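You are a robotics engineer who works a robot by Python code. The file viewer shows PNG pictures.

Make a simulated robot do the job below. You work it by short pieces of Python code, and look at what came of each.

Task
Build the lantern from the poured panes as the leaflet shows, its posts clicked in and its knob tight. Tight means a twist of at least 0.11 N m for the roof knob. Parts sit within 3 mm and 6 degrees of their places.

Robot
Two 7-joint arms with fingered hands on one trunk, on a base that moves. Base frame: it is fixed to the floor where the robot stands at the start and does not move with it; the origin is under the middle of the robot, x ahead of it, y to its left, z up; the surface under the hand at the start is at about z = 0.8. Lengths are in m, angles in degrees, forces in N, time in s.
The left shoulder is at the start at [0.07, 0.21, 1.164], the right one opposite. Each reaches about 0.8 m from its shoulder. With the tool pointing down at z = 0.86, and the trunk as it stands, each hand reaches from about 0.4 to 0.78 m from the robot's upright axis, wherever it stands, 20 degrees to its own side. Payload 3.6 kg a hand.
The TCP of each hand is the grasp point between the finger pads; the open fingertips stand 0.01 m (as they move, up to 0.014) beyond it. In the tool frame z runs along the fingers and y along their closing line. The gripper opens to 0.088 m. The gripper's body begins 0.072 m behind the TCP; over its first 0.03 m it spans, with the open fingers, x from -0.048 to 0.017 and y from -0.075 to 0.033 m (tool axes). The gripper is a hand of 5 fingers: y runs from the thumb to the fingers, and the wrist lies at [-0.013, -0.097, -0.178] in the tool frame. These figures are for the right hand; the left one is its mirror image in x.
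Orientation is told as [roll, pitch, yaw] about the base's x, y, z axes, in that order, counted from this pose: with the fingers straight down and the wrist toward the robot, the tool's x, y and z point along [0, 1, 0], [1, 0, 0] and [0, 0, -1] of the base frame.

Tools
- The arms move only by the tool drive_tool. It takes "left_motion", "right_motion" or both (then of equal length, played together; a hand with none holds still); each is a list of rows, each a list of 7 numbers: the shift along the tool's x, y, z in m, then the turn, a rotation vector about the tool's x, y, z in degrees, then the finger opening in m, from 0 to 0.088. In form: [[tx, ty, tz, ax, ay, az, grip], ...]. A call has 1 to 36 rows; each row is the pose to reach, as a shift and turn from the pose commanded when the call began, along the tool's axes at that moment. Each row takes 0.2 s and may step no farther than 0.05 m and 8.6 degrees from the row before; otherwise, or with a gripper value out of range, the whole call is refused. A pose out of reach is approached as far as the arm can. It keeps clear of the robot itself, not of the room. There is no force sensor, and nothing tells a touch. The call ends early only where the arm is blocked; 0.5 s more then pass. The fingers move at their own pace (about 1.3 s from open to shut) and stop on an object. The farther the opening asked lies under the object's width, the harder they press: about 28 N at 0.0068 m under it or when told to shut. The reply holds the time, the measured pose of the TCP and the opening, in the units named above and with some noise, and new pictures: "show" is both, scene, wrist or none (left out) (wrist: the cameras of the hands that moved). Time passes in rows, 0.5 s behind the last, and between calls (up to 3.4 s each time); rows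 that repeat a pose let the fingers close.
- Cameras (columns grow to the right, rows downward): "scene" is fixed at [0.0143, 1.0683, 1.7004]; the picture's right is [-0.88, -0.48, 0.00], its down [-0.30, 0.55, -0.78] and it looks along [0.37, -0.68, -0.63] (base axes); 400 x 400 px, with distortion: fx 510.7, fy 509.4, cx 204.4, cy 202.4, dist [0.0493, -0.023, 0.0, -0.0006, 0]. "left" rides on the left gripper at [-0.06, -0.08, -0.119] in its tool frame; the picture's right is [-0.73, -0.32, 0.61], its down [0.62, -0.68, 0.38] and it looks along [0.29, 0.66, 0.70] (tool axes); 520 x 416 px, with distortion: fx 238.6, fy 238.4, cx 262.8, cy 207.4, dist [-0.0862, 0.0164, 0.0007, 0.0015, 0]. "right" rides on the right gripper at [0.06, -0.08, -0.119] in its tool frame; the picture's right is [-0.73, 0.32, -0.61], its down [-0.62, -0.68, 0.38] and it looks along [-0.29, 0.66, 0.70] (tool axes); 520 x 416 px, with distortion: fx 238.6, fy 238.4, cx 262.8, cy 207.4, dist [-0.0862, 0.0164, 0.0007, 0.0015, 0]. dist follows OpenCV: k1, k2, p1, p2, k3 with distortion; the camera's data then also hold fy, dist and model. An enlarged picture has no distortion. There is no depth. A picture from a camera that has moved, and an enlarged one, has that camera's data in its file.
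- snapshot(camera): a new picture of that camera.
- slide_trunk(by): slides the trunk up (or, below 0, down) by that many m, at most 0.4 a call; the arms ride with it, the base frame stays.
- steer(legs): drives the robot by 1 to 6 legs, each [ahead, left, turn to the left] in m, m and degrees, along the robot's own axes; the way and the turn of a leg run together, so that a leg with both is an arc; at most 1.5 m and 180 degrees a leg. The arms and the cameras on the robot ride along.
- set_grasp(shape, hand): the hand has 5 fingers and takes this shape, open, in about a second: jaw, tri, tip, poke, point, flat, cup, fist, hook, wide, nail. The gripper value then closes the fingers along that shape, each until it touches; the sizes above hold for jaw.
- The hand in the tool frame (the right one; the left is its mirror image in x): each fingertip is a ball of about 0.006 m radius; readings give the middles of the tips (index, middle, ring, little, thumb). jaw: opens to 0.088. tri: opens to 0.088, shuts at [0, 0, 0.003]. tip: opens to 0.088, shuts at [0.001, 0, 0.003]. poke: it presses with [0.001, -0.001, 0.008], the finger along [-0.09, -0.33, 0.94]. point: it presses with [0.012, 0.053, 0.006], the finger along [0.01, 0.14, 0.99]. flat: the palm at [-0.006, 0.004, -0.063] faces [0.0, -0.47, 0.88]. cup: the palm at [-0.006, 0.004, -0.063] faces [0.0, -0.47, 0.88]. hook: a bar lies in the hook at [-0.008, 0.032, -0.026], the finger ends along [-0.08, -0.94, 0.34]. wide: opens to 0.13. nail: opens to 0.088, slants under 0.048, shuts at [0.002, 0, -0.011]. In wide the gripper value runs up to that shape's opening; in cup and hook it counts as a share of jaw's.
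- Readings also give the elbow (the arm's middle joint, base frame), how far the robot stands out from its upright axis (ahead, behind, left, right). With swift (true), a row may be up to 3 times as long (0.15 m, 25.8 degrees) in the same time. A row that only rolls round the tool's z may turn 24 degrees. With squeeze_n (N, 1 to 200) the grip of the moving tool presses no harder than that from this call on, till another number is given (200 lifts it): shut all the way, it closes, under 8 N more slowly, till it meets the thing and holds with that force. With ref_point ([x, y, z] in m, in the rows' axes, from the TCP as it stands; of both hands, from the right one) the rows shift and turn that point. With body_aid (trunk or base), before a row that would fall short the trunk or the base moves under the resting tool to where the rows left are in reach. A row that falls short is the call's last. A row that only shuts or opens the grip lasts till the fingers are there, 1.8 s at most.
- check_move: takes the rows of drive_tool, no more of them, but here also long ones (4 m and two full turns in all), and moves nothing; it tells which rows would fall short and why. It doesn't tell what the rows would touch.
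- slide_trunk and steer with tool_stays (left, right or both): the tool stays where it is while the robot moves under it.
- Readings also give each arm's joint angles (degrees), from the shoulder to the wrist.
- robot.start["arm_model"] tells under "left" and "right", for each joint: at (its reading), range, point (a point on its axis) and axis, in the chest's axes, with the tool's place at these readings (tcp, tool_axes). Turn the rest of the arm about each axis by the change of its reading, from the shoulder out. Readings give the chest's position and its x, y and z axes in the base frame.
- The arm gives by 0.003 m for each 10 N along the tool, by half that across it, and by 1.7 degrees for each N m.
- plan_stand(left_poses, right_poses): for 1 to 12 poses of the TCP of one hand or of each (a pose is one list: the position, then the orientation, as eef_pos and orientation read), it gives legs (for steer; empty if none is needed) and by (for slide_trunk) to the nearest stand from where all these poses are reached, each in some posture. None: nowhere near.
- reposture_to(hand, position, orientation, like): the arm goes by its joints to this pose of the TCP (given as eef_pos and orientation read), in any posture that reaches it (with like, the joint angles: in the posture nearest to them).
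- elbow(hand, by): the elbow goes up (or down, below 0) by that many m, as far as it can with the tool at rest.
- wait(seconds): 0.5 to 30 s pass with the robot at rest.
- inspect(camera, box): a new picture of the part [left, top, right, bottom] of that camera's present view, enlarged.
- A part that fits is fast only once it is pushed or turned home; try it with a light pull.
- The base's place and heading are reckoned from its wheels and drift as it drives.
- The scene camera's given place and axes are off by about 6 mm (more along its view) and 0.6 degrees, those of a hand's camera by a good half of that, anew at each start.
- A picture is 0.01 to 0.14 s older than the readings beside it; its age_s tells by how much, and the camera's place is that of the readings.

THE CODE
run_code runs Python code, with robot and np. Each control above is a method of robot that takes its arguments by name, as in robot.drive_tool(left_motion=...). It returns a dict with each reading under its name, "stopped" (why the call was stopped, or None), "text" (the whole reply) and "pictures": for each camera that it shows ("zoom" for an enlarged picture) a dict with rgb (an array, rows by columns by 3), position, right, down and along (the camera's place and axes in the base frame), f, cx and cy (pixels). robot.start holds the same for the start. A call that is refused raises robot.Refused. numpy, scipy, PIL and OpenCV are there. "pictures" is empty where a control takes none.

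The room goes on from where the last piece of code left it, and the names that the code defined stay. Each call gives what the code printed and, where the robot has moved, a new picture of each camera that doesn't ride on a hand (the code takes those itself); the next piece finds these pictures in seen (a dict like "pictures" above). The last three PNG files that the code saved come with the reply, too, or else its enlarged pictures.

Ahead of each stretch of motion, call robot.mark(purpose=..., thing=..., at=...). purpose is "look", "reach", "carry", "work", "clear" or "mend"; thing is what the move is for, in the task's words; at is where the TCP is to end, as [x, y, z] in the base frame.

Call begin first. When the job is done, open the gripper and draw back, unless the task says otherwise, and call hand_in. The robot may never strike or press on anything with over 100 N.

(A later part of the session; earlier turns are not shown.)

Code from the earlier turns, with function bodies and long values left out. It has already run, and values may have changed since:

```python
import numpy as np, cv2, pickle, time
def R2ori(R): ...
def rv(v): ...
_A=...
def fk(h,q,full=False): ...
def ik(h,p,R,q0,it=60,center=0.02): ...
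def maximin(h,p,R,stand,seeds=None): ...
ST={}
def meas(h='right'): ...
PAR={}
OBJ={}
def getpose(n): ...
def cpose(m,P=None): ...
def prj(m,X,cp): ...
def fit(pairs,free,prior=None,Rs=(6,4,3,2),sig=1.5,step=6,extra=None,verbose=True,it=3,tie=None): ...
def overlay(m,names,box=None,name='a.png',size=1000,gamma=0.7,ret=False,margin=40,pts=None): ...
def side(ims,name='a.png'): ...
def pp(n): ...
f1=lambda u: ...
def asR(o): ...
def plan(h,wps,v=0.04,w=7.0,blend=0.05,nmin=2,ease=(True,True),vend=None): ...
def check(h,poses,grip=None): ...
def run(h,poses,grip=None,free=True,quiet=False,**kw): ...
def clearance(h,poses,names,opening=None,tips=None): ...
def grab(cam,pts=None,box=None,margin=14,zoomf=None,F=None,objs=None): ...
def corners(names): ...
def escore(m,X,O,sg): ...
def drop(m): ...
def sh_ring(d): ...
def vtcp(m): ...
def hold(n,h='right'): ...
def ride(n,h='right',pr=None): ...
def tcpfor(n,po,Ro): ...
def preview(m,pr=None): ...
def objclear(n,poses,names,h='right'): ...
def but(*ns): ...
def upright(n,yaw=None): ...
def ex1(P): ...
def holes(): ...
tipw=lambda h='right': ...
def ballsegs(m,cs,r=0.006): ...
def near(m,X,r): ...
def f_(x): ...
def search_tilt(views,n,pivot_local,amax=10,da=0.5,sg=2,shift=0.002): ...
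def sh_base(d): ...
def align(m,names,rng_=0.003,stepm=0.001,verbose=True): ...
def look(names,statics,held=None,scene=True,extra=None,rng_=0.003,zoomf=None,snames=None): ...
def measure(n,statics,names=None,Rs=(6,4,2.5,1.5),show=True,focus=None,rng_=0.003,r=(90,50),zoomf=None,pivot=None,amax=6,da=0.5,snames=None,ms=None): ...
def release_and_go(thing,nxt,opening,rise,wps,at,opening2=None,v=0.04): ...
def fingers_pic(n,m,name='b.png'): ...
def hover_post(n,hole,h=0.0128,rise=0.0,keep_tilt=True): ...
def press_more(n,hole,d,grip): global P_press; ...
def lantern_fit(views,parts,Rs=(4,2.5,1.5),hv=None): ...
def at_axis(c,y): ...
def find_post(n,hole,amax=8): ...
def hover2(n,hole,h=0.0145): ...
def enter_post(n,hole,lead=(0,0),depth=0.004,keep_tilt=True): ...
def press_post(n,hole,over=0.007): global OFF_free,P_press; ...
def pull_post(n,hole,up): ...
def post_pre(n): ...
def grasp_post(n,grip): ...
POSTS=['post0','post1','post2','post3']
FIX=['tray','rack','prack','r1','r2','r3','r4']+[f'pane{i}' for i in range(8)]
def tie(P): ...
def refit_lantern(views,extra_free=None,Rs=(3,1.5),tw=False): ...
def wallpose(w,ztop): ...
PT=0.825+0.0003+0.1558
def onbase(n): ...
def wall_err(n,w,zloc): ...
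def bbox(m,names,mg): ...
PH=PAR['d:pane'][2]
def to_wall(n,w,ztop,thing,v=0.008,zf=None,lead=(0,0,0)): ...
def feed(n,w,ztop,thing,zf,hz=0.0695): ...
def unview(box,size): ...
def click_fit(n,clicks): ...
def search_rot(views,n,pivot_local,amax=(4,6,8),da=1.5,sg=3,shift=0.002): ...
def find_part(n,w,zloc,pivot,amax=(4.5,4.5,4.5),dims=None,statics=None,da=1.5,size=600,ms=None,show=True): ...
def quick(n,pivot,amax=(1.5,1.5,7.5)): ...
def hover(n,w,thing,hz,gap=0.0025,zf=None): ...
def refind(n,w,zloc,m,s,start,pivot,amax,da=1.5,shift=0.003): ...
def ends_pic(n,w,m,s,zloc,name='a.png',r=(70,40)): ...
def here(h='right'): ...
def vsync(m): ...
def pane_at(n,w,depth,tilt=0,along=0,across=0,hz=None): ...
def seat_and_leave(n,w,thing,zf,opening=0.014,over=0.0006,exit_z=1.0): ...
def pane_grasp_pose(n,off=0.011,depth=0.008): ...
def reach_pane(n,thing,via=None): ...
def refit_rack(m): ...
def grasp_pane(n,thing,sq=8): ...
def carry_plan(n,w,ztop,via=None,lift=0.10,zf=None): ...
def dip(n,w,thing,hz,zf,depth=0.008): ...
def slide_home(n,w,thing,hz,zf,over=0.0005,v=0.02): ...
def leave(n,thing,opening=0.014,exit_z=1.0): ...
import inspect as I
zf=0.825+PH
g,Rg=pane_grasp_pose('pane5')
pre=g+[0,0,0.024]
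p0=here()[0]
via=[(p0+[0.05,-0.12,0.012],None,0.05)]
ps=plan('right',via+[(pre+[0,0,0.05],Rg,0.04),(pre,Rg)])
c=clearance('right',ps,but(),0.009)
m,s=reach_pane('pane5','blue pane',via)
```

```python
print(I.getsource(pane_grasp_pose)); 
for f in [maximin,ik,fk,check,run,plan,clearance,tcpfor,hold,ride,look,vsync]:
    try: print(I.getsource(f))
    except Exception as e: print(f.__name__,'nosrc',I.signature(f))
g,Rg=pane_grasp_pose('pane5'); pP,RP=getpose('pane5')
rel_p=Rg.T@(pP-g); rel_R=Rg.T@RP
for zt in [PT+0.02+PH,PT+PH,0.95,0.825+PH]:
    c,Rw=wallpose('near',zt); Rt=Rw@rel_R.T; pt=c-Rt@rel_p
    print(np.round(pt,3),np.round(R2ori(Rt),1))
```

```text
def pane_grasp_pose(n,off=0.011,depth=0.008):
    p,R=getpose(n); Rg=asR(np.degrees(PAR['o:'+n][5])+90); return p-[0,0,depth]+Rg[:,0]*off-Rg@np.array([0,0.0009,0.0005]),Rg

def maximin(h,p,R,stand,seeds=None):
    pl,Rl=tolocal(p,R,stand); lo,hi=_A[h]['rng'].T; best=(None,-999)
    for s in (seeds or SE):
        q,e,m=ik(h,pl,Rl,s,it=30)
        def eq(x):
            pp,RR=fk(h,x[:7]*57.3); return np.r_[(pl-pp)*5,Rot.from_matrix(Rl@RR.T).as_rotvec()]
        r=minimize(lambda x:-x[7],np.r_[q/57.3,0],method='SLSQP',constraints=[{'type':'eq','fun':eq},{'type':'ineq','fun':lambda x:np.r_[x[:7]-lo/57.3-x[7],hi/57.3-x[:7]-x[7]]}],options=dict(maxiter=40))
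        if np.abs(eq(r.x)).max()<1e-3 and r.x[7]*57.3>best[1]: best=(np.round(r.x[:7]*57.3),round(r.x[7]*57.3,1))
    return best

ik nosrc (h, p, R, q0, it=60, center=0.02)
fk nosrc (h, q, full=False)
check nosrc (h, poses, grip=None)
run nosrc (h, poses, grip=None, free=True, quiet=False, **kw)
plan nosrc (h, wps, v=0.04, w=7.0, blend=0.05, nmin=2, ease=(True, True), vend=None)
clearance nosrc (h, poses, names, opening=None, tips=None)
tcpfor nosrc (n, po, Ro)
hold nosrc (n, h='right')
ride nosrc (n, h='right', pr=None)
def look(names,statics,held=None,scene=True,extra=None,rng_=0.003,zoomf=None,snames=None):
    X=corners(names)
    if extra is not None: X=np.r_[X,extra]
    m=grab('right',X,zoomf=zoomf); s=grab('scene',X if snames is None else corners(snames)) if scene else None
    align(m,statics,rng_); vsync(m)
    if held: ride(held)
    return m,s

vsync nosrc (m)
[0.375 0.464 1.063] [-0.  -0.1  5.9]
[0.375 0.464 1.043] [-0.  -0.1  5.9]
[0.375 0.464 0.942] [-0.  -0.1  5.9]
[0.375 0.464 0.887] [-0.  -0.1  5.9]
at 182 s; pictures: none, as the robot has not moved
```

```python
def trial(n,w,roll,off=0.011,depth=0.008,zf=0.825+PH,hz=PH):
    pP,RP=getpose(n); Rg0=asR(np.degrees(PAR['o:'+n][5])+90)
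    Rg=Rg0@rv(np.array([0,np.radians(roll),0]))
    g=pP-[0,0,depth]+Rg0[:,0]*off-Rg@np.array([0,0.0009,0.0005])
    rel_p=Rg.T@(pP-g); rel_R=Rg.T@RP
    def at(zt):
        c,Rw=wallpose(w,zt); Rt=Rw@rel_R.T; return c-Rt@rel_p,Rt
    pt,Rt=at(PT+0.010+hz)
    wps=[(g,Rg),(g+[0,0,0.1],Rg,0.04),(np.r_[0.75*g[:2]+0.25*pt[:2],pt[2]+0.012],None,0.05),(pt+[0,0,0.012],Rt,0.012),(pt,Rt)]
    ps=plan('right',wps,v=0.05,w=8); fin=[at(z) for z in np.linspace(PT+hz-0.01,zf,6)]
    print('roll',roll,'ori',np.round(R2ori(Rt),1),len(ps),check('right',ps+fin)[:330].replace('\n',' | '))
    print('   ',clearance('right',fin,but(n)))
for r in (0,5,-5): trial('pane5','near',r)
```

```text
roll 0 ori [-0.  -0.1  5.9] 18 every row is in reach | right fingertips at the last pose, as now bent (base frame): [[0.384, 0.47, 0.886], [0.385, 0.455, 0.886], [0.37, 0.441, 0.936], [0.37, 0.432, 0.941], [0.363, 0.461, 0.886]]
    post3 6.2mm@row5/s90, post1 14.7mm@row5/s72, pane3 27.7mm@row5/s25, pane0 32.9mm@row5/s60, candle 39.3mm@row5/s42
roll 5 ori [ 5.  -0.1  5.9] 18 every row is in reach | right fingertips at the last pose, as now bent (base frame): [[0.384, 0.47, 0.886], [0.385, 0.456, 0.885], [0.371, 0.437, 0.934], [0.371, 0.427, 0.938], [0.363, 0.461, 0.886]]
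    post3 -1.3mm@row5/s90, post1 20.0mm@row2/s29, pane3 28.0mm@row5/s29, pane0 28.5mm@row5/s60, candle 38.7mm@row5/s42
roll -5 ori [-5.  -0.1  5.9] 18 every row is in reach | right fingertips at the last pose, as now bent (base frame): [[0.384, 0.47, 0.885], [0.385, 0.455, 0.886], [0.37, 0.445, 0.937], [0.37, 0.437, 0.943], [0.363, 0.461, 0.886]]
    post1 7.0mm@row5/s72, post3 14.0mm@row5/s90, pane3 26.8mm@row5/s24, pane0 37.3mm@row5/s60, candle 39.9mm@row5/s42
at 182 s; pictures: scene
```

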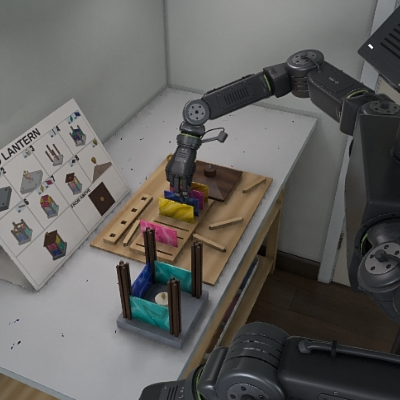

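```python
pane_grasp_pose.__defaults__=(0.012,0.008)
grasp_pane('pane5','blue pane')
ps,pt=carry_plan('pane5','near',PT+0.010+PH,zf=0.825+PH); print(np.round([p for p,_ in ps],3))
```

```text
7 rows t=184.2 stopped=None pos [0.5519 0.1568 0.871 ] ori [0.2, 0.1, 95.6] w 0.0001 err mm [-0.7 -1.9  0.4] deg [-0.12  0.19 -0.13]
   q [87.0, 64.2, -107.5, 90.8, 125.1, -50.6, -69.3] chest 1.167
[[0.0067, 0.0046, 0.0036], [-0.0067, 0.0058, 0.0026], [-0.0207, -0.0059, -0.0494], [-0.0305, -0.0071, -0.054], [-0.0002, -0.0062, 0.002]]
R180: 1548/1972 med 0.42
v:R180 [ 0.04 -0.17  0.13] [-0.38  1.79 -0.87] sd [0.02 0.01 0.03]
vsync: hand is off its aim by mm [ 0.27  0.22 -0.31] deg [-0.17 -0.08 -0.07]
(array([0.   , 0.   , 0.001]), np.float64(1.5), np.float64(0.0))
R180: 120/135 med 0.31  S181: 64/70 med 0.29
pane5 xyz [0.5645 0.1599 0.8782] tilt [ 0.31 -0.15] yaw 5.82
pane5 in hand: mm [-11.7   -0.17  -7.96] tilt/turn deg [  0.28  -0.46 -89.84]
20 [0.1173 0.4733 5.7874] every row is in reach
hand: pane4 9.9mm@row0/s38, pane6 16.0mm@row0/s14, rack 44.7mm@row0/s29, pane7 47.3mm@row0/s11, tray 58.8mm@row0/s29
down: post3 6.6mm@row5/s90, post1 14.0mm@row5/s72, pane3 27.4mm@row5/s25, pane0 32.8mm@row5/s60, candle 40.7mm@row5/s42
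part: post1 10.2mm@row17, post3 10.2mm@row17, pane6 28.1mm@row0, pane4 29.0mm@row0, rack 42.1mm@row0
[[0.553 0.159 0.877]
 [0.553 0.159 0.896]
 [0.553 0.159 0.926]
 [0.55  0.164 0.964]
 [0.54  0.181 0.997]
 [0.528 0.202 1.023]
 [0.518 0.22  1.043]
 [0.507 0.238 1.055]
 [0.496 0.258 1.062]
 [0.484 0.278 1.065]
 [0.472 0.299 1.065]
 [0.46  0.32  1.065]
 [0.447 0.341 1.065]
 [0.434 0.364 1.065]
 [0.42  0.388 1.065]
 [0.406 0.413 1.065]
 [0.392 0.437 1.065]
 [0.381 0.456 1.065]
 [0.376 0.464 1.058]
 [0.376 0.464 1.053]]
at 184 s; pictures: scene, a.png
```

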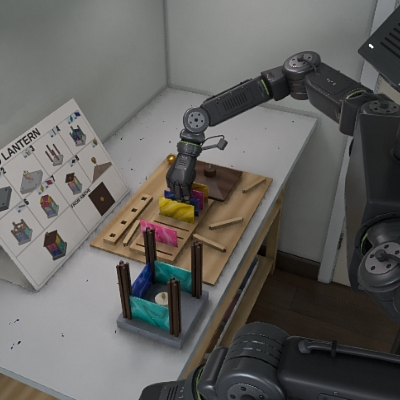

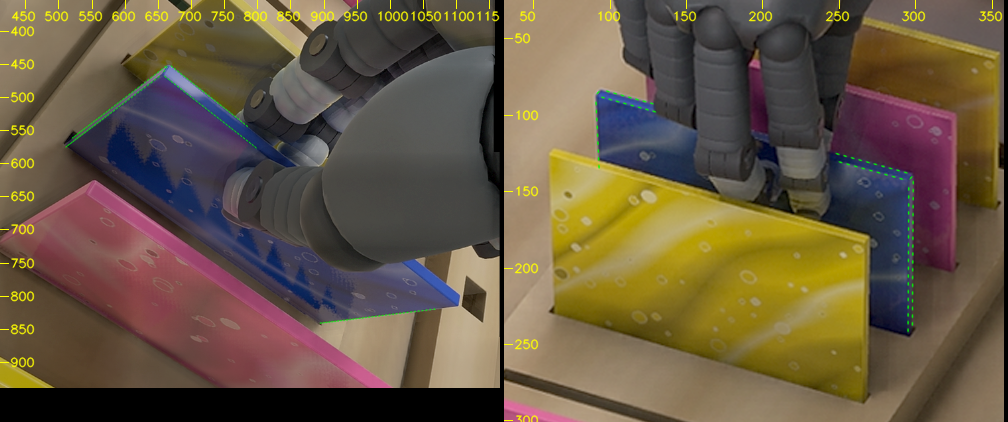

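```python
robot.mark(purpose='carry',thing='blue pane',at=[float(pt[0]),float(pt[1]),float(zf-0.008)])
run('right',ps,free=False); ride('pane5')
m,s=find_part('pane5','near',-PH,[-0.01,0,-0.011],amax=(6,6,9))
```

```text
20 rows t=189.4 stopped=None pos [0.3753 0.4614 1.0542] ori [0.1, 0.8, 5.8] w 0.0001 err mm [-0.7 -3.1  1.6] deg [-0.05  0.32  0.01]
   q [134.9, 0.3, -114.6, 111.3, 92.4, -70.6, 118.3] chest 1.164
R182: 1277/1398 med 0.32
v:R182 [-0.05  0.06  0.  ] [-0.57 -0.17  0.12] sd [0.06 0.05 0.09]
vsync: hand is off its aim by mm [-1.24 -2.59  1.31] deg [-0.07  0.35 -0.01]
search (array([ 0.001,  0.   , -0.001]), np.float64(-1.5), np.float64(6.0), np.float64(0.0))
R182: 292/304 med 0.21  S183: 153/160 med 0.18
vsync: hand is off its aim by mm [-0.07  0.    0.  ] deg [ 0.   -0.02 -0.  ]
pane5 xyz [0.3771 0.4496 1.0602] tilt [5.47 2.88] yaw -83.78 sd [0.07 0.07 0.14]
pane5 in hand: mm [-12.48   1.08  -6.29] tilt/turn deg [  3.27   5.59 -89.43]
ends (along,across,over tops) mm [-3.48 -3.22 14.97] [-3.97 -2.95  5.1 ]  lean out of plane 2.29 deg
at 189 s; pictures: scene, a.png
```

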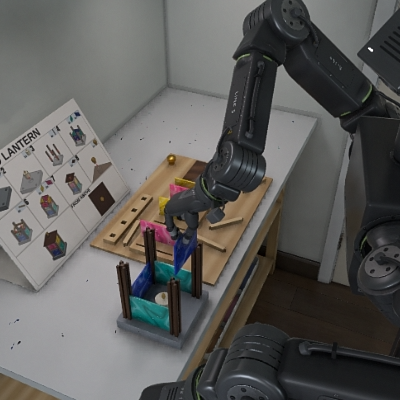

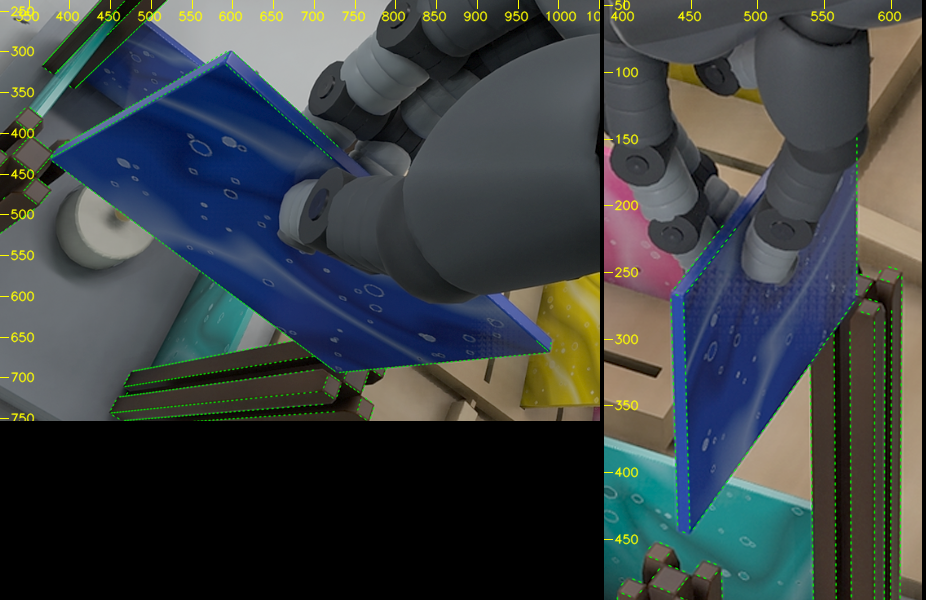

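```python
fin=[pane_at('pane5','near',d) for d in np.linspace(-0.002,PT-0.825,8)]
print(np.round(R2ori(fin[0][1]),1),check('right',fin)[:300]); print(clearance('right',fin,but('pane5')))
c=check('right',fin)
if c.startswith('every'):
    hover('pane5','near','blue pane',PH,gap=0.002,zf=zf)
    m,s=find_part('pane5','near',-PH,[-0.01,0,-0.011],amax=(3,3,3))
```

```text
[-5.6 -1.5  5.5] every row is in reach
right fingertips at the last pose, as now bent (base frame): [[0.381, 0.473, 0.884], [0.382, 0.459, 0.886], [0.371, 0.449, 0.944], [0.371, 0.44, 0.949], [0.37, 0.466, 0.884]]
post1 5.5mm@row7/s72, post3 16.1mm@row7/s89, pane3 25.9mm@row7/s25, pane0 38.5mm@row7/s62, candle 42.3mm@row7/s42
2 rows t=190.3 stopped=None pos [0.3742 0.464  1.0455] ori [-5.6, -1.4, 5.3] w 0.0001 err mm [-0.9 -0.5  0.5] deg [ 0.04  0.1  -0.24]
   q [132.4, -3.7, -113.7, 108.1, 92.0, -77.1, 116.8] chest 1.164
R184: 1808/1919 med 0.24
v:R184 [ 0.05  0.13 -0.05] [-0.72 -1.01 -0.61] sd [0.05 0.03 0.07]
vsync: hand is off its aim by mm [-0.29 -0.44  0.48] deg [-0.07  0.02 -0.19]
search (array([0., 0., 0.]), np.float64(0.0), np.float64(0.0), np.float64(0.0))
R184: 287/298 med 0.26  S185: 146/150 med 0.20
vsync: hand is off its aim by mm [-0.04 -0.    0.01] deg [ 0.   -0.01 -0.  ]
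pane5 xyz [0.3764 0.4525 1.0532] tilt [ 0.21 -0.07] yaw -84.57 sd [0.08 0.07 0.13]
pane5 in hand: mm [-12.41   0.81  -6.48] tilt/turn deg [  3.55   5.74 -89.76]
ends (along,across,over tops) mm [ 0.06 -0.13  2.85] [ 0.06 -1.02  2.51]  lean out of plane -0.09 deg
at 190 s; pictures: scene, a.png
```

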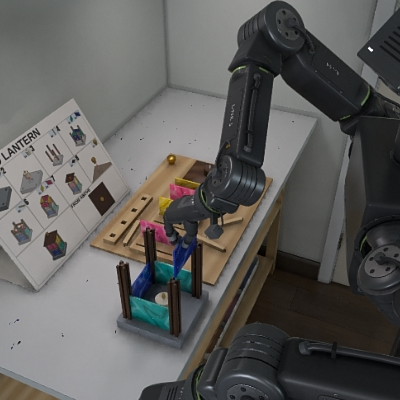

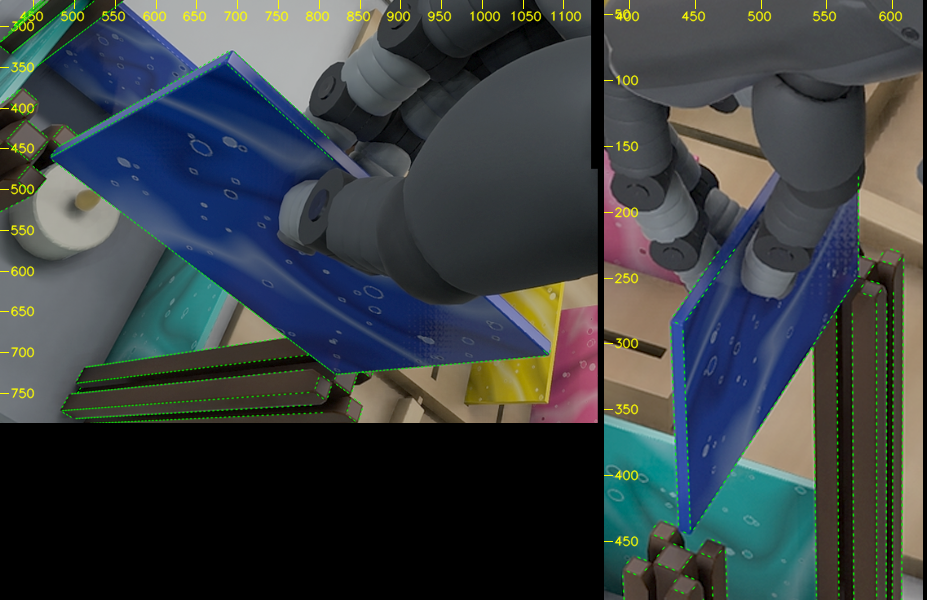

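```python
dip('pane5','near','blue pane',PH,zf)
m,s=find_part('pane5','near',-PH,[-0.01,0,-0.011],amax=(4.5,4.5,4.5))
```

```text
3 rows t=191.2 stopped=None pos [0.3764 0.4646 1.0353] ori [-5.7, -1.5, 5.9] w 0.0001 err mm [1.1 0.2 0.5] deg [ 0.22 -0.08  0.03]
   q [127.8, -2.6, -111.7, 108.4, 87.9, -80.5, 117.5] chest 1.164
R186: 1853/1969 med 0.25
v:R186 [-0.05  0.07 -0.07] [-1.51 -0.79  0.18] sd [0.05 0.03 0.06]
vsync: hand is off its aim by mm [ 0.15  0.09 -0.05] deg [ 0.13 -0.04 -0.01]
search (array([0., 0., 0.]), np.float64(0.0), np.float64(0.0), np.float64(0.0))
R186: 280/302 med 0.24  S187: 134/141 med 0.20
vsync: hand is off its aim by mm [-0.02  0.    0.01] deg [ 0. -0. -0.]
pane5 xyz [0.3774 0.4528 1.0423] tilt [0.29 0.43] yaw -83.98 sd [0.08 0.07 0.13]
pane5 in hand: mm [-12.45   0.97  -6.29] tilt/turn deg [  3.35   6.26 -89.64]
ends (along,across,over tops) mm [-0.4  -0.25 -7.96] [-0.4  -0.12 -8.54]  lean out of plane 0.40 deg
at 191 s; pictures: scene, a.png
```

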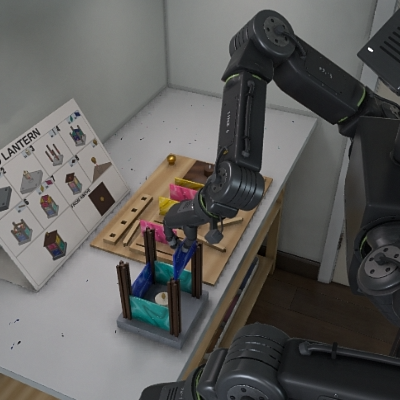

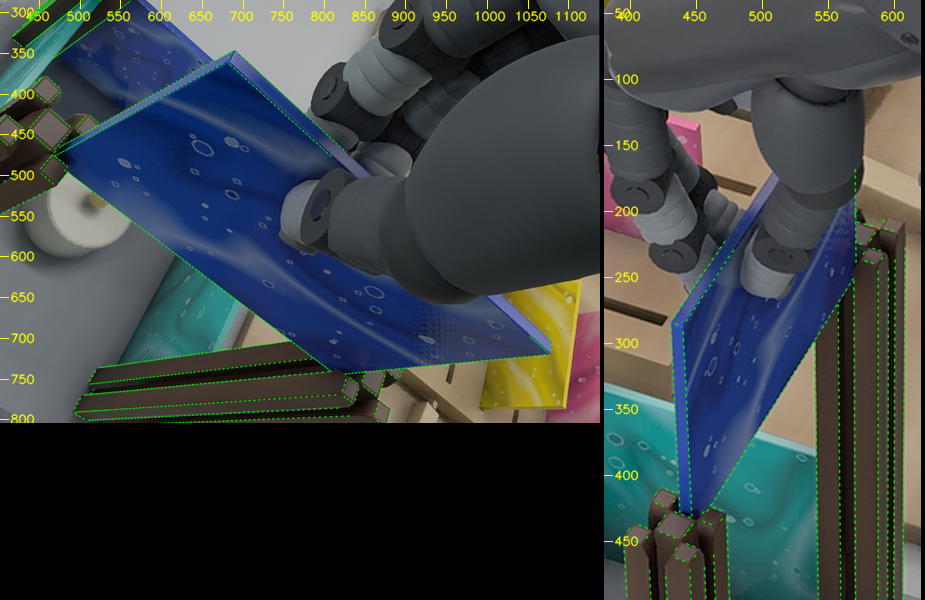

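```python
m,s=slide_home('pane5','near','blue pane',PH,zf)
```

```text
post1 5.0mm@row10/s72, post3 16.7mm@row10/s89, pane3 25.7mm@row11/s24, pane0 38.5mm@row11/s62, candle 41.8mm@row11/s42
12 rows t=193.9 stopped=None pos [0.3758 0.4658 0.8873] ori [-6.2, -1.7, 5.8] w 0.0001 err mm [0.6 1.4 1. ] deg [-0.1   0.15  0.01]
   q [106.2, -9.0, -122.1, 105.0, 67.9, -80.5, 129.6] chest 1.166
R188: 2101/2303 med 0.33
v:R188 [ 0.09  0.16 -0.09] [-1.13 -0.46  0.24] sd [0.02 0.01 0.09]
vsync: hand is off its aim by mm [0.21 1.34 0.6 ] deg [-0.19  0.24  0.02]
R188: 92/99 med 0.19  S189: 26/30 med 0.22
pane5 xyz [0.378  0.4532 0.8941] tilt [-0.43  0.46] yaw -83.75 seat error mm -0.35
ends (along,across,over tops) mm [   0.18    0.05 -156.78] [   0.17    0.56 -156.12]  lean out of plane 0.50 deg
at 194 s; pictures: scene, a.png
```

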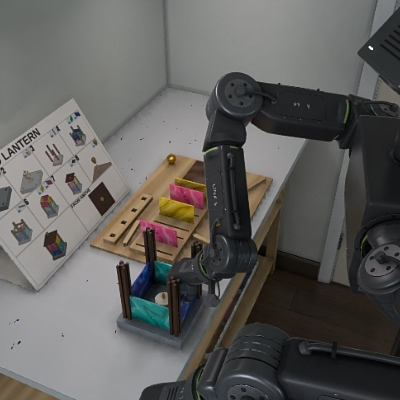

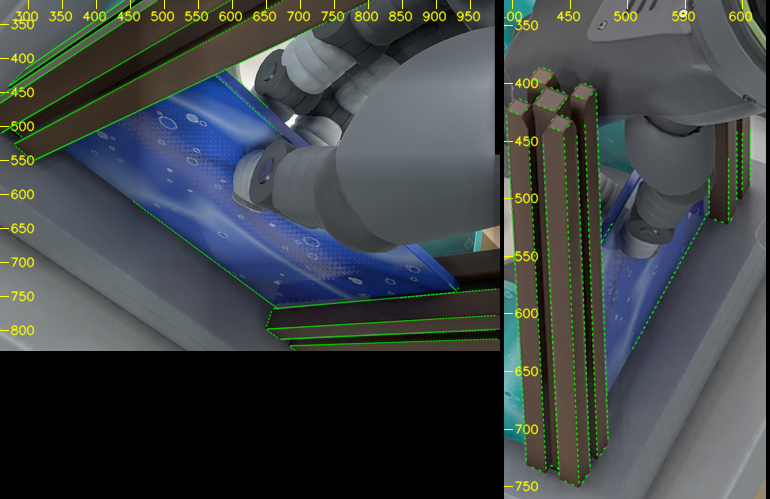

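```python
for r in ['r1','r2','r3','r4']: print(pp(r))
print(PAR['d:rail'], OBJ['r1'])
def rail_grasp_pose(n,yaw0,off=0.010,z=0.8187,pitch=0):
    p,R=getpose(n); y=np.degrees(PAR['o:'+n][5])+90
    y=y+180*np.round((yaw0-y)/180); Rg=asR(y); ex=Rg[:,0].copy()
    Rg=rv(ex*np.radians(pitch))@Rg
    g=np.r_[p[:2],z]+ex*off-Rg[:,1]*0.0004
    return g,Rg
p0,Rh=here()
up=plan('right',[(np.r_[p0[:2],1.0],Rh)],v=0.03)
print(check('right',up)[:200])
for n,y0 in [('r4',10),('r3',-18),('r1',86),('r2',141)]:
    g,Rg=rail_grasp_pose(n,y0)
    print(n,np.round(g,4),np.round(R2ori(Rg),1),clearance('right',[(g+[0,0,d],Rg) for d in (0.06,0.03,0)],but(n),0.024))
```

```text
r1 xyz [0.4457 0.2257 0.8194] tilt [0. 0.] yaw -4.13
r2 xyz [0.442  0.137  0.8194] tilt [0. 0.] yaw 51.21
r3 xyz [ 0.4476 -0.0554  0.8193] tilt [0. 0.] yaw 72.13
r4 xyz [0.6371 0.2888 0.8197] tilt [0. 0.] yaw 101.66
[0.045  0.0058 0.0114 0.0491 0.0016 0.0005] ('rail', 'd:rail')
every row is in reach
right fingertips at the last pose, as now bent (base frame): [[0.38, 0.473, 0.996], [0.383, 0.459, 0.998], [0.372, 0.45, 1.057], [0.371, 0.44, 1.062], [0.37, 0.464, 0.997]]
r4 [0.6347 0.2985 0.8187] [ 0.   0.  11.7] prack -7.1mm@row2/s41, pane1 -2.4mm@row2/s4, rack -1.5mm@row2/s16, tray 0.9mm@row2/s16, post2 47.4mm@row2/s99
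r3 [ 0.4503 -0.0458  0.8187] [  0.    0.  -17.9] tray 0.9mm@row2/s16, rack 118.3mm@row2/s26, r2 121.7mm@row2/s99, pane7 134.9mm@row2/s69, pane6 148.9mm@row2/s99
r1 [0.4357 0.226  0.8187] [ 0.   0.  85.9] tray 0.9mm@row2/s16, rack 32.9mm@row2/s60, r2 37.6mm@row2/s15, pane4 38.9mm@row2/s91, pane1 39.7mm@row2/s87
r2 [0.436  0.1289 0.8187] [  0.    0.  141.2] tray 0.9mm@row2/s16, pane6 34.9mm@row2/s93, pane7 38.4mm@row2/s96, pane4 49.0mm@row2/s90, rack 49.6mm@row2/s64
at 194 s; pictures: scene
```

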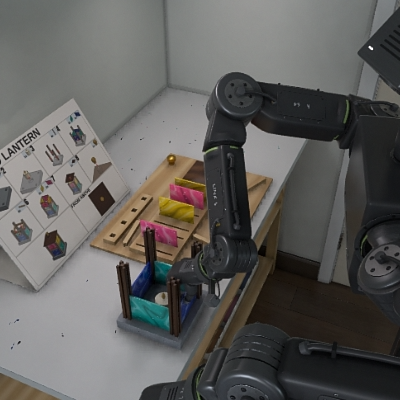

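```python
for n in ['rack','prack','pane1','tray']:
    print(pp(n),OBJ[n],np.round(PAR[OBJ[n][1]],4))
p,R=getpose('r4')
for n in ['rack','prack','pane1']:
    X=corners([n]); L=(X-p)@R; print(n); print(np.round(L*1000,1))
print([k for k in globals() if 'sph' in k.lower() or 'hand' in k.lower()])
import os
print(os.popen("grep -n -A45 'def clearance' /workdir/runs/start0/lib*.py | head -150").read())
```

```text
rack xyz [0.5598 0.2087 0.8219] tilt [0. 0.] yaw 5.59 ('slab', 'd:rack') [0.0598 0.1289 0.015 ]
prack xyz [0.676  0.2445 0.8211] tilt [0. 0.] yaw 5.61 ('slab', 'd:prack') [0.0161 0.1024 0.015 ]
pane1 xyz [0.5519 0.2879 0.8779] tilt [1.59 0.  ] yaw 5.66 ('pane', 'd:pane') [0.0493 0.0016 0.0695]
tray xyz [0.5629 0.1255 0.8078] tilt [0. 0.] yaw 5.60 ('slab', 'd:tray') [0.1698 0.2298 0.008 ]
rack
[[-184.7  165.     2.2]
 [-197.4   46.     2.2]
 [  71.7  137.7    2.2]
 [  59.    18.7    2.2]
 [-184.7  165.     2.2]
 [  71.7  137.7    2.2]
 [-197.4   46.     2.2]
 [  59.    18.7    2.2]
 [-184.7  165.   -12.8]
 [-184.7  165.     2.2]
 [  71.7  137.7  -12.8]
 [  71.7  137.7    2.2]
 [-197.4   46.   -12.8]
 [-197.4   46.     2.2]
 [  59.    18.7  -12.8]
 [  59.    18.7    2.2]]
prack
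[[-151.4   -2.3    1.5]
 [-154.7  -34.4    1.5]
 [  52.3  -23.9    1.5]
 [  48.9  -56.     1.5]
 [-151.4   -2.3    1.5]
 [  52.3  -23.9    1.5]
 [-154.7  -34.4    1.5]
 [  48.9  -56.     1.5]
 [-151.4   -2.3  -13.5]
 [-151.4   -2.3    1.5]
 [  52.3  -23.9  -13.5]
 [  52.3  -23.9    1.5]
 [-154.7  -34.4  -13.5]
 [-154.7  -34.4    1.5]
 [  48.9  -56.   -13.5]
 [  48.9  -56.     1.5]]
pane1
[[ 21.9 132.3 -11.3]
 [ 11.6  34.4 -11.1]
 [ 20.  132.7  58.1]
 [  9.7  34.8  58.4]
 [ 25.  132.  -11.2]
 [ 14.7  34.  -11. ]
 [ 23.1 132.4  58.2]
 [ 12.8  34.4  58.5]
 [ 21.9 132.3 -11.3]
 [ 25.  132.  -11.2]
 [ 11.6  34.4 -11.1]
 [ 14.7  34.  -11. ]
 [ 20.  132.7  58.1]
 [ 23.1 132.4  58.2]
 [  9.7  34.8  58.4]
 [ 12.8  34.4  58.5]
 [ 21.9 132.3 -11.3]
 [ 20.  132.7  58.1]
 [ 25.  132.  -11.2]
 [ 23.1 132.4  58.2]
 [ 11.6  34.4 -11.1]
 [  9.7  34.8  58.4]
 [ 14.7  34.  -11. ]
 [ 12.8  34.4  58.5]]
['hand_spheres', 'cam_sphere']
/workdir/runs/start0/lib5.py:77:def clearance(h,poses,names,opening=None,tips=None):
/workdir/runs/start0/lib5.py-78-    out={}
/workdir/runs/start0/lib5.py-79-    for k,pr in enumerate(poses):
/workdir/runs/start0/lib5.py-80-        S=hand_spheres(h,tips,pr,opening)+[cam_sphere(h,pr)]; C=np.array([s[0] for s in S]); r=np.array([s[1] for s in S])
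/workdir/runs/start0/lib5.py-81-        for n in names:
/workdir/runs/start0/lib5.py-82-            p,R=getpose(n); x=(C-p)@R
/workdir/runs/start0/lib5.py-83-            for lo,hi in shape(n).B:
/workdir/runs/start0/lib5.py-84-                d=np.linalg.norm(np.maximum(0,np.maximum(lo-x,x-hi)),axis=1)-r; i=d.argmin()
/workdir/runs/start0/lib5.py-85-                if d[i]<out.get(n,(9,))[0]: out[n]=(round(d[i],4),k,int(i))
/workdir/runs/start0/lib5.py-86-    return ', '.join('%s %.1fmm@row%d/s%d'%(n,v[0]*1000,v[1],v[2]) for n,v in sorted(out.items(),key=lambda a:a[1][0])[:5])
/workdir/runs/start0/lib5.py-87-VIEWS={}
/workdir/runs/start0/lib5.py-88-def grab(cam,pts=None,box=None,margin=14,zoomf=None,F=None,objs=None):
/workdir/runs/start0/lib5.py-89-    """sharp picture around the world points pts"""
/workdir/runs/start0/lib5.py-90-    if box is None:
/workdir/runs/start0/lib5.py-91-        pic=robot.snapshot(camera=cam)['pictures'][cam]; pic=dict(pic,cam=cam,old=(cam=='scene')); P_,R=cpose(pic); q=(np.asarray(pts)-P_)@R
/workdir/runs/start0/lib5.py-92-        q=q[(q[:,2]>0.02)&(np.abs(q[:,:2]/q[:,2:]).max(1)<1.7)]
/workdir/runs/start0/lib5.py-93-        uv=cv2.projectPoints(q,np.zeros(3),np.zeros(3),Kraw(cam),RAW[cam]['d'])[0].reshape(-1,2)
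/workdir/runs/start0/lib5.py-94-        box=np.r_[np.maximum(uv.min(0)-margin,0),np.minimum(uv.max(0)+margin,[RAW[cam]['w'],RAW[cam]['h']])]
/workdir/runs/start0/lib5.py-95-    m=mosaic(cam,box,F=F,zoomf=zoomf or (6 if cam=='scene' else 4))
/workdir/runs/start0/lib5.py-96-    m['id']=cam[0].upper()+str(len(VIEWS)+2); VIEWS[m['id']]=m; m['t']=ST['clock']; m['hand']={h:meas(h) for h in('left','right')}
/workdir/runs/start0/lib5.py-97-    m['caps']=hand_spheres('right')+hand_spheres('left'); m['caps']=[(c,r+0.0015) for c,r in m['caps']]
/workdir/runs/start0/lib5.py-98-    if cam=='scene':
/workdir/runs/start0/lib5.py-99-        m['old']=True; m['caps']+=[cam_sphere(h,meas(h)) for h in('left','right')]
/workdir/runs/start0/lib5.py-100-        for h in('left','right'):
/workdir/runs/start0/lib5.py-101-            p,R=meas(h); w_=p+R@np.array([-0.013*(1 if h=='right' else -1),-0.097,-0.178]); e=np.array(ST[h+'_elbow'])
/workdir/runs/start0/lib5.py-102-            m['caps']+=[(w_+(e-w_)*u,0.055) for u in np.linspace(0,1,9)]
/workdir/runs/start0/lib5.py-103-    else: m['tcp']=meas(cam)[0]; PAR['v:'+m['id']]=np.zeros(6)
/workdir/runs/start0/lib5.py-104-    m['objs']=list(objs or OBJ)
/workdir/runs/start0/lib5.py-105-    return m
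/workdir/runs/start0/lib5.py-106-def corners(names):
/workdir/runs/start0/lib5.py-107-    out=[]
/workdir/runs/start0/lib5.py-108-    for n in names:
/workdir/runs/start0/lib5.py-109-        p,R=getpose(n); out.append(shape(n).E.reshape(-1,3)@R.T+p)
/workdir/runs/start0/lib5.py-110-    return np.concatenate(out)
at 194 s; pictures: none, as the robot has not moved
```

```python
leave('pane5','blue pane')
print(os.popen("grep -n -A32 'def hand_spheres' /workdir/runs/start0/lib*.py | head -80").read())
print(ST['right_fingertips'])
s=grab('scene',np.r_[tipw()[[0,1,4]],tipw()[[0,1,4]]+[0,0,0.05]],margin=12)
overlay(s,[],size=800,pts=prj(s,tipw(),cpose(s)))
```

```text
9 rows t=196.9 stopped=None pos [0.3748 0.4654 0.999 ] ori [-6.2, -1.7, 5.9] w 0.0126 err mm [-0.6 -0.3 -1. ] deg [ 0.09 -0.09  0.1 ]
   q [122.7, -4.3, -113.6, 108.7, 82.9, -81.0, 121.0] chest 1.164
/workdir/runs/start0/lib5.py:55:def hand_spheres(h='right',tips=None,pr=None,opening=None):
/workdir/runs/start0/lib5.py-56-    tp=np.array(tips if tips is not None else ST[h+'_fingertips'],float).copy(); sx=1 if h=='right' else -1; tp[:,0]*=sx
/workdir/runs/start0/lib5.py-57-    if opening is not None:
/workdir/runs/start0/lib5.py-58-        tp[:2,1]=opening/2+0.006; tp[4,1]=-opening/2-0.006
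/workdir/runs/start0/lib5.py-59-    S=[]
/workdir/runs/start0/lib5.py-60-    def chain(pts,rs,n=4):
/workdir/runs/start0/lib5.py-61-        for i in range(len(pts)-1):
/workdir/runs/start0/lib5.py-62-            for u in np.linspace(0,1,n,endpoint=False): S.append((np.array(pts[i])*(1-u)+np.array(pts[i+1])*u,rs[i]*(1-u)+rs[i+1]*u))
/workdir/runs/start0/lib5.py-63-        S.append((np.array(pts[-1],float),rs[-1]))
/workdir/runs/start0/lib5.py-64-    d=tp[4]-np.array([0,-0.0503,0.001])
/workdir/runs/start0/lib5.py-65-    chain([[0,-0.0226,-0.069],np.array([0,-0.0265,-0.056])+0.15*d,np.array([0,-0.0348,-0.0376])+0.45*d,np.array([0,-0.0443,-0.013])+0.85*d,tp[4]],[0.013,0.015,0.009,0.008,0.007])
/workdir/runs/start0/lib5.py-66-    for i,(mcp,pip,dip,t0) in enumerate([([0.007,0.024,-0.064],[0.007,0.036,-0.03],[0.007,0.044,-0.011],[0.0068,0.049,0.002]),([-0.008,0.027,-0.068],[-0.007,0.05,-0.034],[-0.007,0.051,-0.012],[-0.0068,0.05,0.003])]):
/workdir/runs/start0/lib5.py-67-        d=tp[i]-np.array(t0); chain([mcp,np.array(pip)+0.4*d,np.array(dip)+0.75*d,tp[i]],[0.009,0.0085,0.0075,0.007])
/workdir/runs/start0/lib5.py-68-    if tp[2][2]<-0.03:
/workdir/runs/start0/lib5.py-69-        chain([[-0.022,0.022,-0.066],[-0.022,0.022,-0.03],[-0.022,0.001,-0.027],tp[2]],[0.009,0.008,0.007,0.006]); chain([[-0.036,0.018,-0.068],[-0.035,0.018,-0.036],[-0.033,0.0,-0.033],tp[3]],[0.009,0.008,0.007,0.006])
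/workdir/runs/start0/lib5.py-70-    else:
/workdir/runs/start0/lib5.py-71-        for i,x in((2,-0.022),(3,-0.036)): chain([[x,0.024,-0.066],np.array([x,0.024,-0.066])*0.45+tp[i]*0.55+[0,0.008,0],tp[i]],[0.009,0.008,0.007])
/workdir/runs/start0/lib5.py-72-    for x in(0.002,-0.016,-0.032): chain([[x,0.016,-0.072],[x,-0.02,-0.093],[x*0.7-0.004,-0.055,-0.118]],[0.016,0.02,0.026])
/workdir/runs/start0/lib5.py-73-    chain([[-0.013,-0.065,-0.135],[-0.013,-0.097,-0.178]],[0.042,0.05],2)
/workdir/runs/start0/lib5.py-74-    p,R=pr or meas(h)
/workdir/runs/start0/lib5.py-75-    return [(p+R@(c*[sx,1,1]),r) for c,r in S]
/workdir/runs/start0/lib5.py-76-def cam_sphere(h,pr): return (pr[0]+pr[1]@np.array([0.064*(1 if h=='right' else -1),-0.087,-0.128]),0.02)
/workdir/runs/start0/lib5.py-77-def clearance(h,poses,names,opening=None,tips=None):
/workdir/runs/start0/lib5.py-78-    out={}
/workdir/runs/start0/lib5.py-79-    for k,pr in enumerate(poses):
/workdir/runs/start0/lib5.py-80-        S=hand_spheres(h,tips,pr,opening)+[cam_sphere(h,pr)]; C=np.array([s[0] for s in S]); r=np.array([s[1] for s in S])
/workdir/runs/start0/lib5.py-81-        for n in names:
/workdir/runs/start0/lib5.py-82-            p,R=getpose(n); x=(C-p)@R
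/workdir/runs/start0/lib5.py-83-            for lo,hi in shape(n).B:
/workdir/runs/start0/lib5.py-84-                d=np.linalg.norm(np.maximum(0,np.maximum(lo-x,x-hi)),axis=1)-r; i=d.argmin()
/workdir/runs/start0/lib5.py-85-                if d[i]<out.get(n,(9,))[0]: out[n]=(round(d[i],4),k,int(i))
/workdir/runs/start0/lib5.py-86-    return ', '.join('%s %.1fmm@row%d/s%d'%(n,v[0]*1000,v[1],v[2]) for n,v in sorted(out.items(),key=lambda a:a[1][0])[:5])
/workdir/runs/start0/lib5.py-87-VIEWS={}

[[0.0083, 0.0132, 0.0044], [-0.0068, 0.0133, 0.002], [-0.0213, -0.006, -0.0464], [-0.0294, -0.0066, -0.0522], [0.0003, -0.0145, 0.0033]]
at 197 s; pictures: scene, a.png
```

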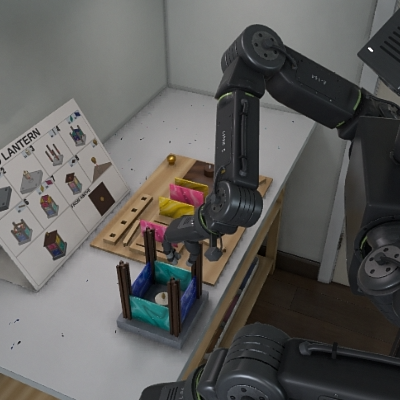

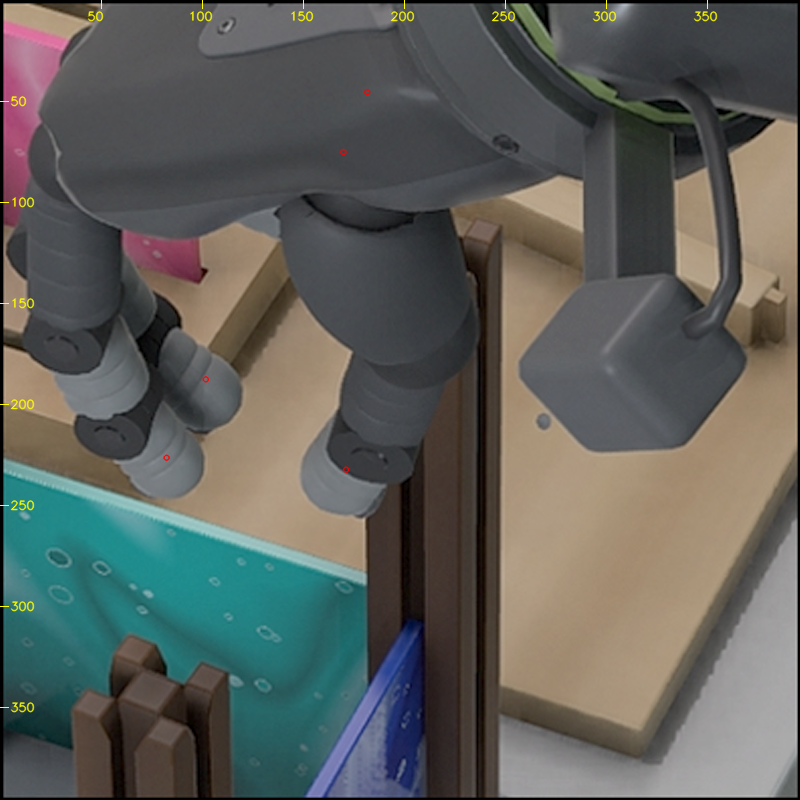

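```python
P_,Rc=cpose(s); ph,Rh=meas('right')
def ray_tool(m,uv,xt):
    P_,Rc=cpose(m); d=Rc@np.array([(uv[0]-m['cx'])/m['f'],(uv[1]-m['cy'])/m['f'],1.0])
    o=Rh.T@(P_-ph); d=Rh.T@d; t=(xt-o[0])/d[0]; return o+t*d
try:
    for nm,uv,xt in [('idx tip',(83,228),0.007),('idx dip',(53,215),0.007+0.0065),('idx pip',(30,172),0.007+0.007),('th tip',(170,236),0),('th ip',(187,228),0.007)]:
        print(nm,np.round(ray_tool(s,uv,xt)*1000,1))
except Exception as e: print(e,s.keys())
drop(s)
def reach_rail(n,yaw0,thing,via,opening=0.024,h=0.024,**kw):
    g,Rg=rail_grasp_pose(n,yaw0,**kw); pre=g+[0,0,h]
    ps=plan('right',via+[(pre+[0,0,0.06],Rg,0.04),(pre,Rg)])
    c=check('right',ps+[(g,Rg)]); assert c.startswith('every'),c
    cl=clearance('right',ps,but(),opening); print(cl); assert float(cl.split()[1].split('mm')[0])>4
    robot.mark(purpose='reach',thing=thing,at=[float(x) for x in g])
    run('right',ps,opening,free=False); print(ST['right_fingertips'])
    X=corners([n]); X=np.r_[X+[0.06,0.06,0],X-[0.06,0.06,0],X+[0.06,-0.06,0],X-[0.06,-0.06,0]]
    m=grab('right',X); s=grab('scene',corners([n]))
    align(m,FIX+['base']+POSTS); vsync(m)
    fit([(m,n),(s,n)],{'o:'+n:[0,1,2,5]},Rs=(5,3,1.5)); print(pp(n))
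    side([overlay(m,but(),size=700,ret=True,box=bbox(m,[n],100),pts=prj(m,tipw(),cpose(m))),overlay(s,[n],size=500,ret=True)]); drop(m); drop(s); return m,s
p0=here()[0]
via=[(p0+[0.015,-0.13,0.01],None,0.05)]
m,s=reach_rail('r3',-18,'rail',via)
```

```text
idx tip [ 7.  14.4  6.3]
idx dip [13.5 21.3 -4.6]
idx pip [ 14.   27.9 -23.6]
th tip [  0.  -13.2   5.1]
th ip [  7.  -22.7 -11.8]
Traceback (most recent call last):
  File "code132", line 24, in <module>
    m,s=reach_rail('r3',-18,'rail',via)
        ~~~~~~~~~~^^^^^^^^^^^^^^^^^^^^^
  File "code132", line 13, in reach_rail
    c=check('right',ps+[(g,Rg)]); assert c.startswith('every'),c
                                         ~~~~~~~~~~~~^^^^^^^^^
AssertionError: right hand would fall short: row 8, 9, 10, 11, 12, 13, 14, 15, 16, 17, 18, 19, 20 (row 8: joint 4 at its end (1 is at the shoulder); short by 0.03 m and 2.0 degrees; another posture of the arm reaches the last pose; with body_aid the robot looks for a place from which the rows are in reach)
right fingertips at the last pose, as now bent (base frame): [[0.466, -0.042, 0.812], [0.461, -0.056, 0.813], [0.439, -0.064, 0.862], [0.435, -0.072, 0.868], [0.438, -0.041, 0.813]]
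at 197 s; pictures: scene
```

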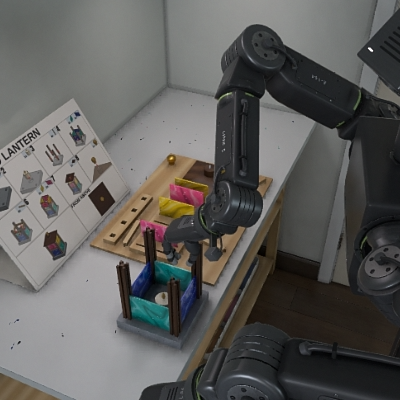

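```python
g,Rg=rail_grasp_pose('r3',-18); pre=g+[0,0,0.024]
for vx,vz in [(0.47,0.97),(0.50,0.97),(0.53,0.97),(0.56,0.97)]:
    via=[(np.array([0.5*(0.375+vx),0.35,1.012]),None,0.06),(np.array([vx,0.17,vz]),None,0.08)]
    ps=plan('right',via+[(pre+[0.01,0,0.05],Rg,0.04),(pre,Rg)])
    print(vx,len(ps),check('right',ps+[(g,Rg)])[:260].replace('\n',' | ')); print('   ',clearance('right',ps,but(),0.024))
print(_A['right']['rng'])
```

```text
0.47 19 every row is in reach | right fingertips at the last pose, as now bent (base frame): [[0.466, -0.042, 0.812], [0.461, -0.056, 0.813], [0.439, -0.064, 0.862], [0.435, -0.072, 0.868], [0.438, -0.041, 0.813]]
    r3 15.4mm@row18/s29, post3 17.0mm@row2/s16, tray 23.5mm@row18/s29, post1 31.3mm@row0/s29, post2 56.3mm@row3/s29
0.5 19 every row is in reach | right fingertips at the last pose, as now bent (base frame): [[0.466, -0.042, 0.812], [0.461, -0.056, 0.813], [0.439, -0.064, 0.862], [0.435, -0.072, 0.868], [0.438, -0.041, 0.813]]
    r3 15.4mm@row18/s29, post3 17.0mm@row2/s16, tray 23.5mm@row18/s29, post1 31.5mm@row0/s29, post2 47.1mm@row3/s29
0.53 20 every row is in reach | right fingertips at the last pose, as now bent (base frame): [[0.466, -0.042, 0.812], [0.461, -0.056, 0.813], [0.439, -0.064, 0.862], [0.435, -0.072, 0.868], [0.438, -0.041, 0.813]]
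    r3 15.4mm@row19/s29, post3 19.6mm@row2/s16, tray 23.5mm@row19/s29, post1 31.1mm@row0/s29, post2 40.7mm@row4/s29
0.56 20 every row is in reach | right fingertips at the last pose, as now bent (base frame): [[0.466, -0.042, 0.812], [0.461, -0.056, 0.813], [0.439, -0.064, 0.862], [0.435, -0.072, 0.868], [0.438, -0.041, 0.813]]
    r3 15.4mm@row19/s29, post3 19.7mm@row2/s16, tray 23.5mm@row19/s29, post1 31.4mm@row0/s29, post2 33.9mm@row3/s29
[[ -66.  170.]
 [ -23.  147.]
 [-147.  147.]
 [   2.  144.]
 [-164.  164.]
 [ -81.   81.]
 [-172.  172.]]
at 197 s; pictures: scene
```

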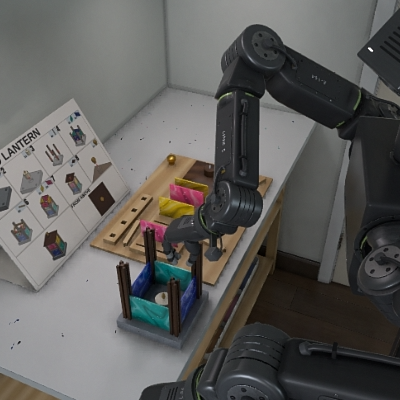

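```python
via=[(np.array([0.43,0.35,1.012]),None,0.06),(np.array([0.485,0.17,0.97]),None,0.08)]
m,s=reach_rail('r3',-18,'rail',via)
pic=robot.snapshot(camera='right')['pictures']['right']
from PIL import Image
Image.fromarray(pic['rgb']).resize((1040,832)).save('w.png')
```

```text
r3 15.4mm@row18/s29, post3 16.6mm@row2/s16, tray 23.5mm@row18/s29, post1 31.5mm@row0/s29, post2 51.4mm@row3/s29
19 rows t=202.7 stopped=None pos [ 0.4517 -0.045   0.8403] ori [0.1, -0.3, -17.8] w 0.0225 err mm [ 1.4  0.8 -2.4] deg [ 0.   -0.32  0.07]
   q [93.6, 105.4, -127.0, 132.5, 24.0, -58.7, 88.3] chest 1.164
[[0.0078, 0.0182, 0.0038], [-0.0083, 0.0175, 0.0027], [-0.0213, -0.006, -0.0464], [-0.0294, -0.0066, -0.0522], [0.0001, -0.0192, 0.0032]]
R191: 216/306 med 0.18
v:R191 [-0.01  0.01  0.05] [-2.08  1.04  0.1 ] sd [0.06 0.07 0.11]
vsync: hand is off its aim by mm [ 0.03  0.75 -3.45] deg [-0.22 -0.33  0.15]
R191: 123/210 med 0.22  S192: 70/83 med 0.58
r3 xyz [ 0.4474 -0.0552  0.8197] tilt [0. 0.] yaw 72.19
at 203 s; pictures: scene, a.png, w.png
```

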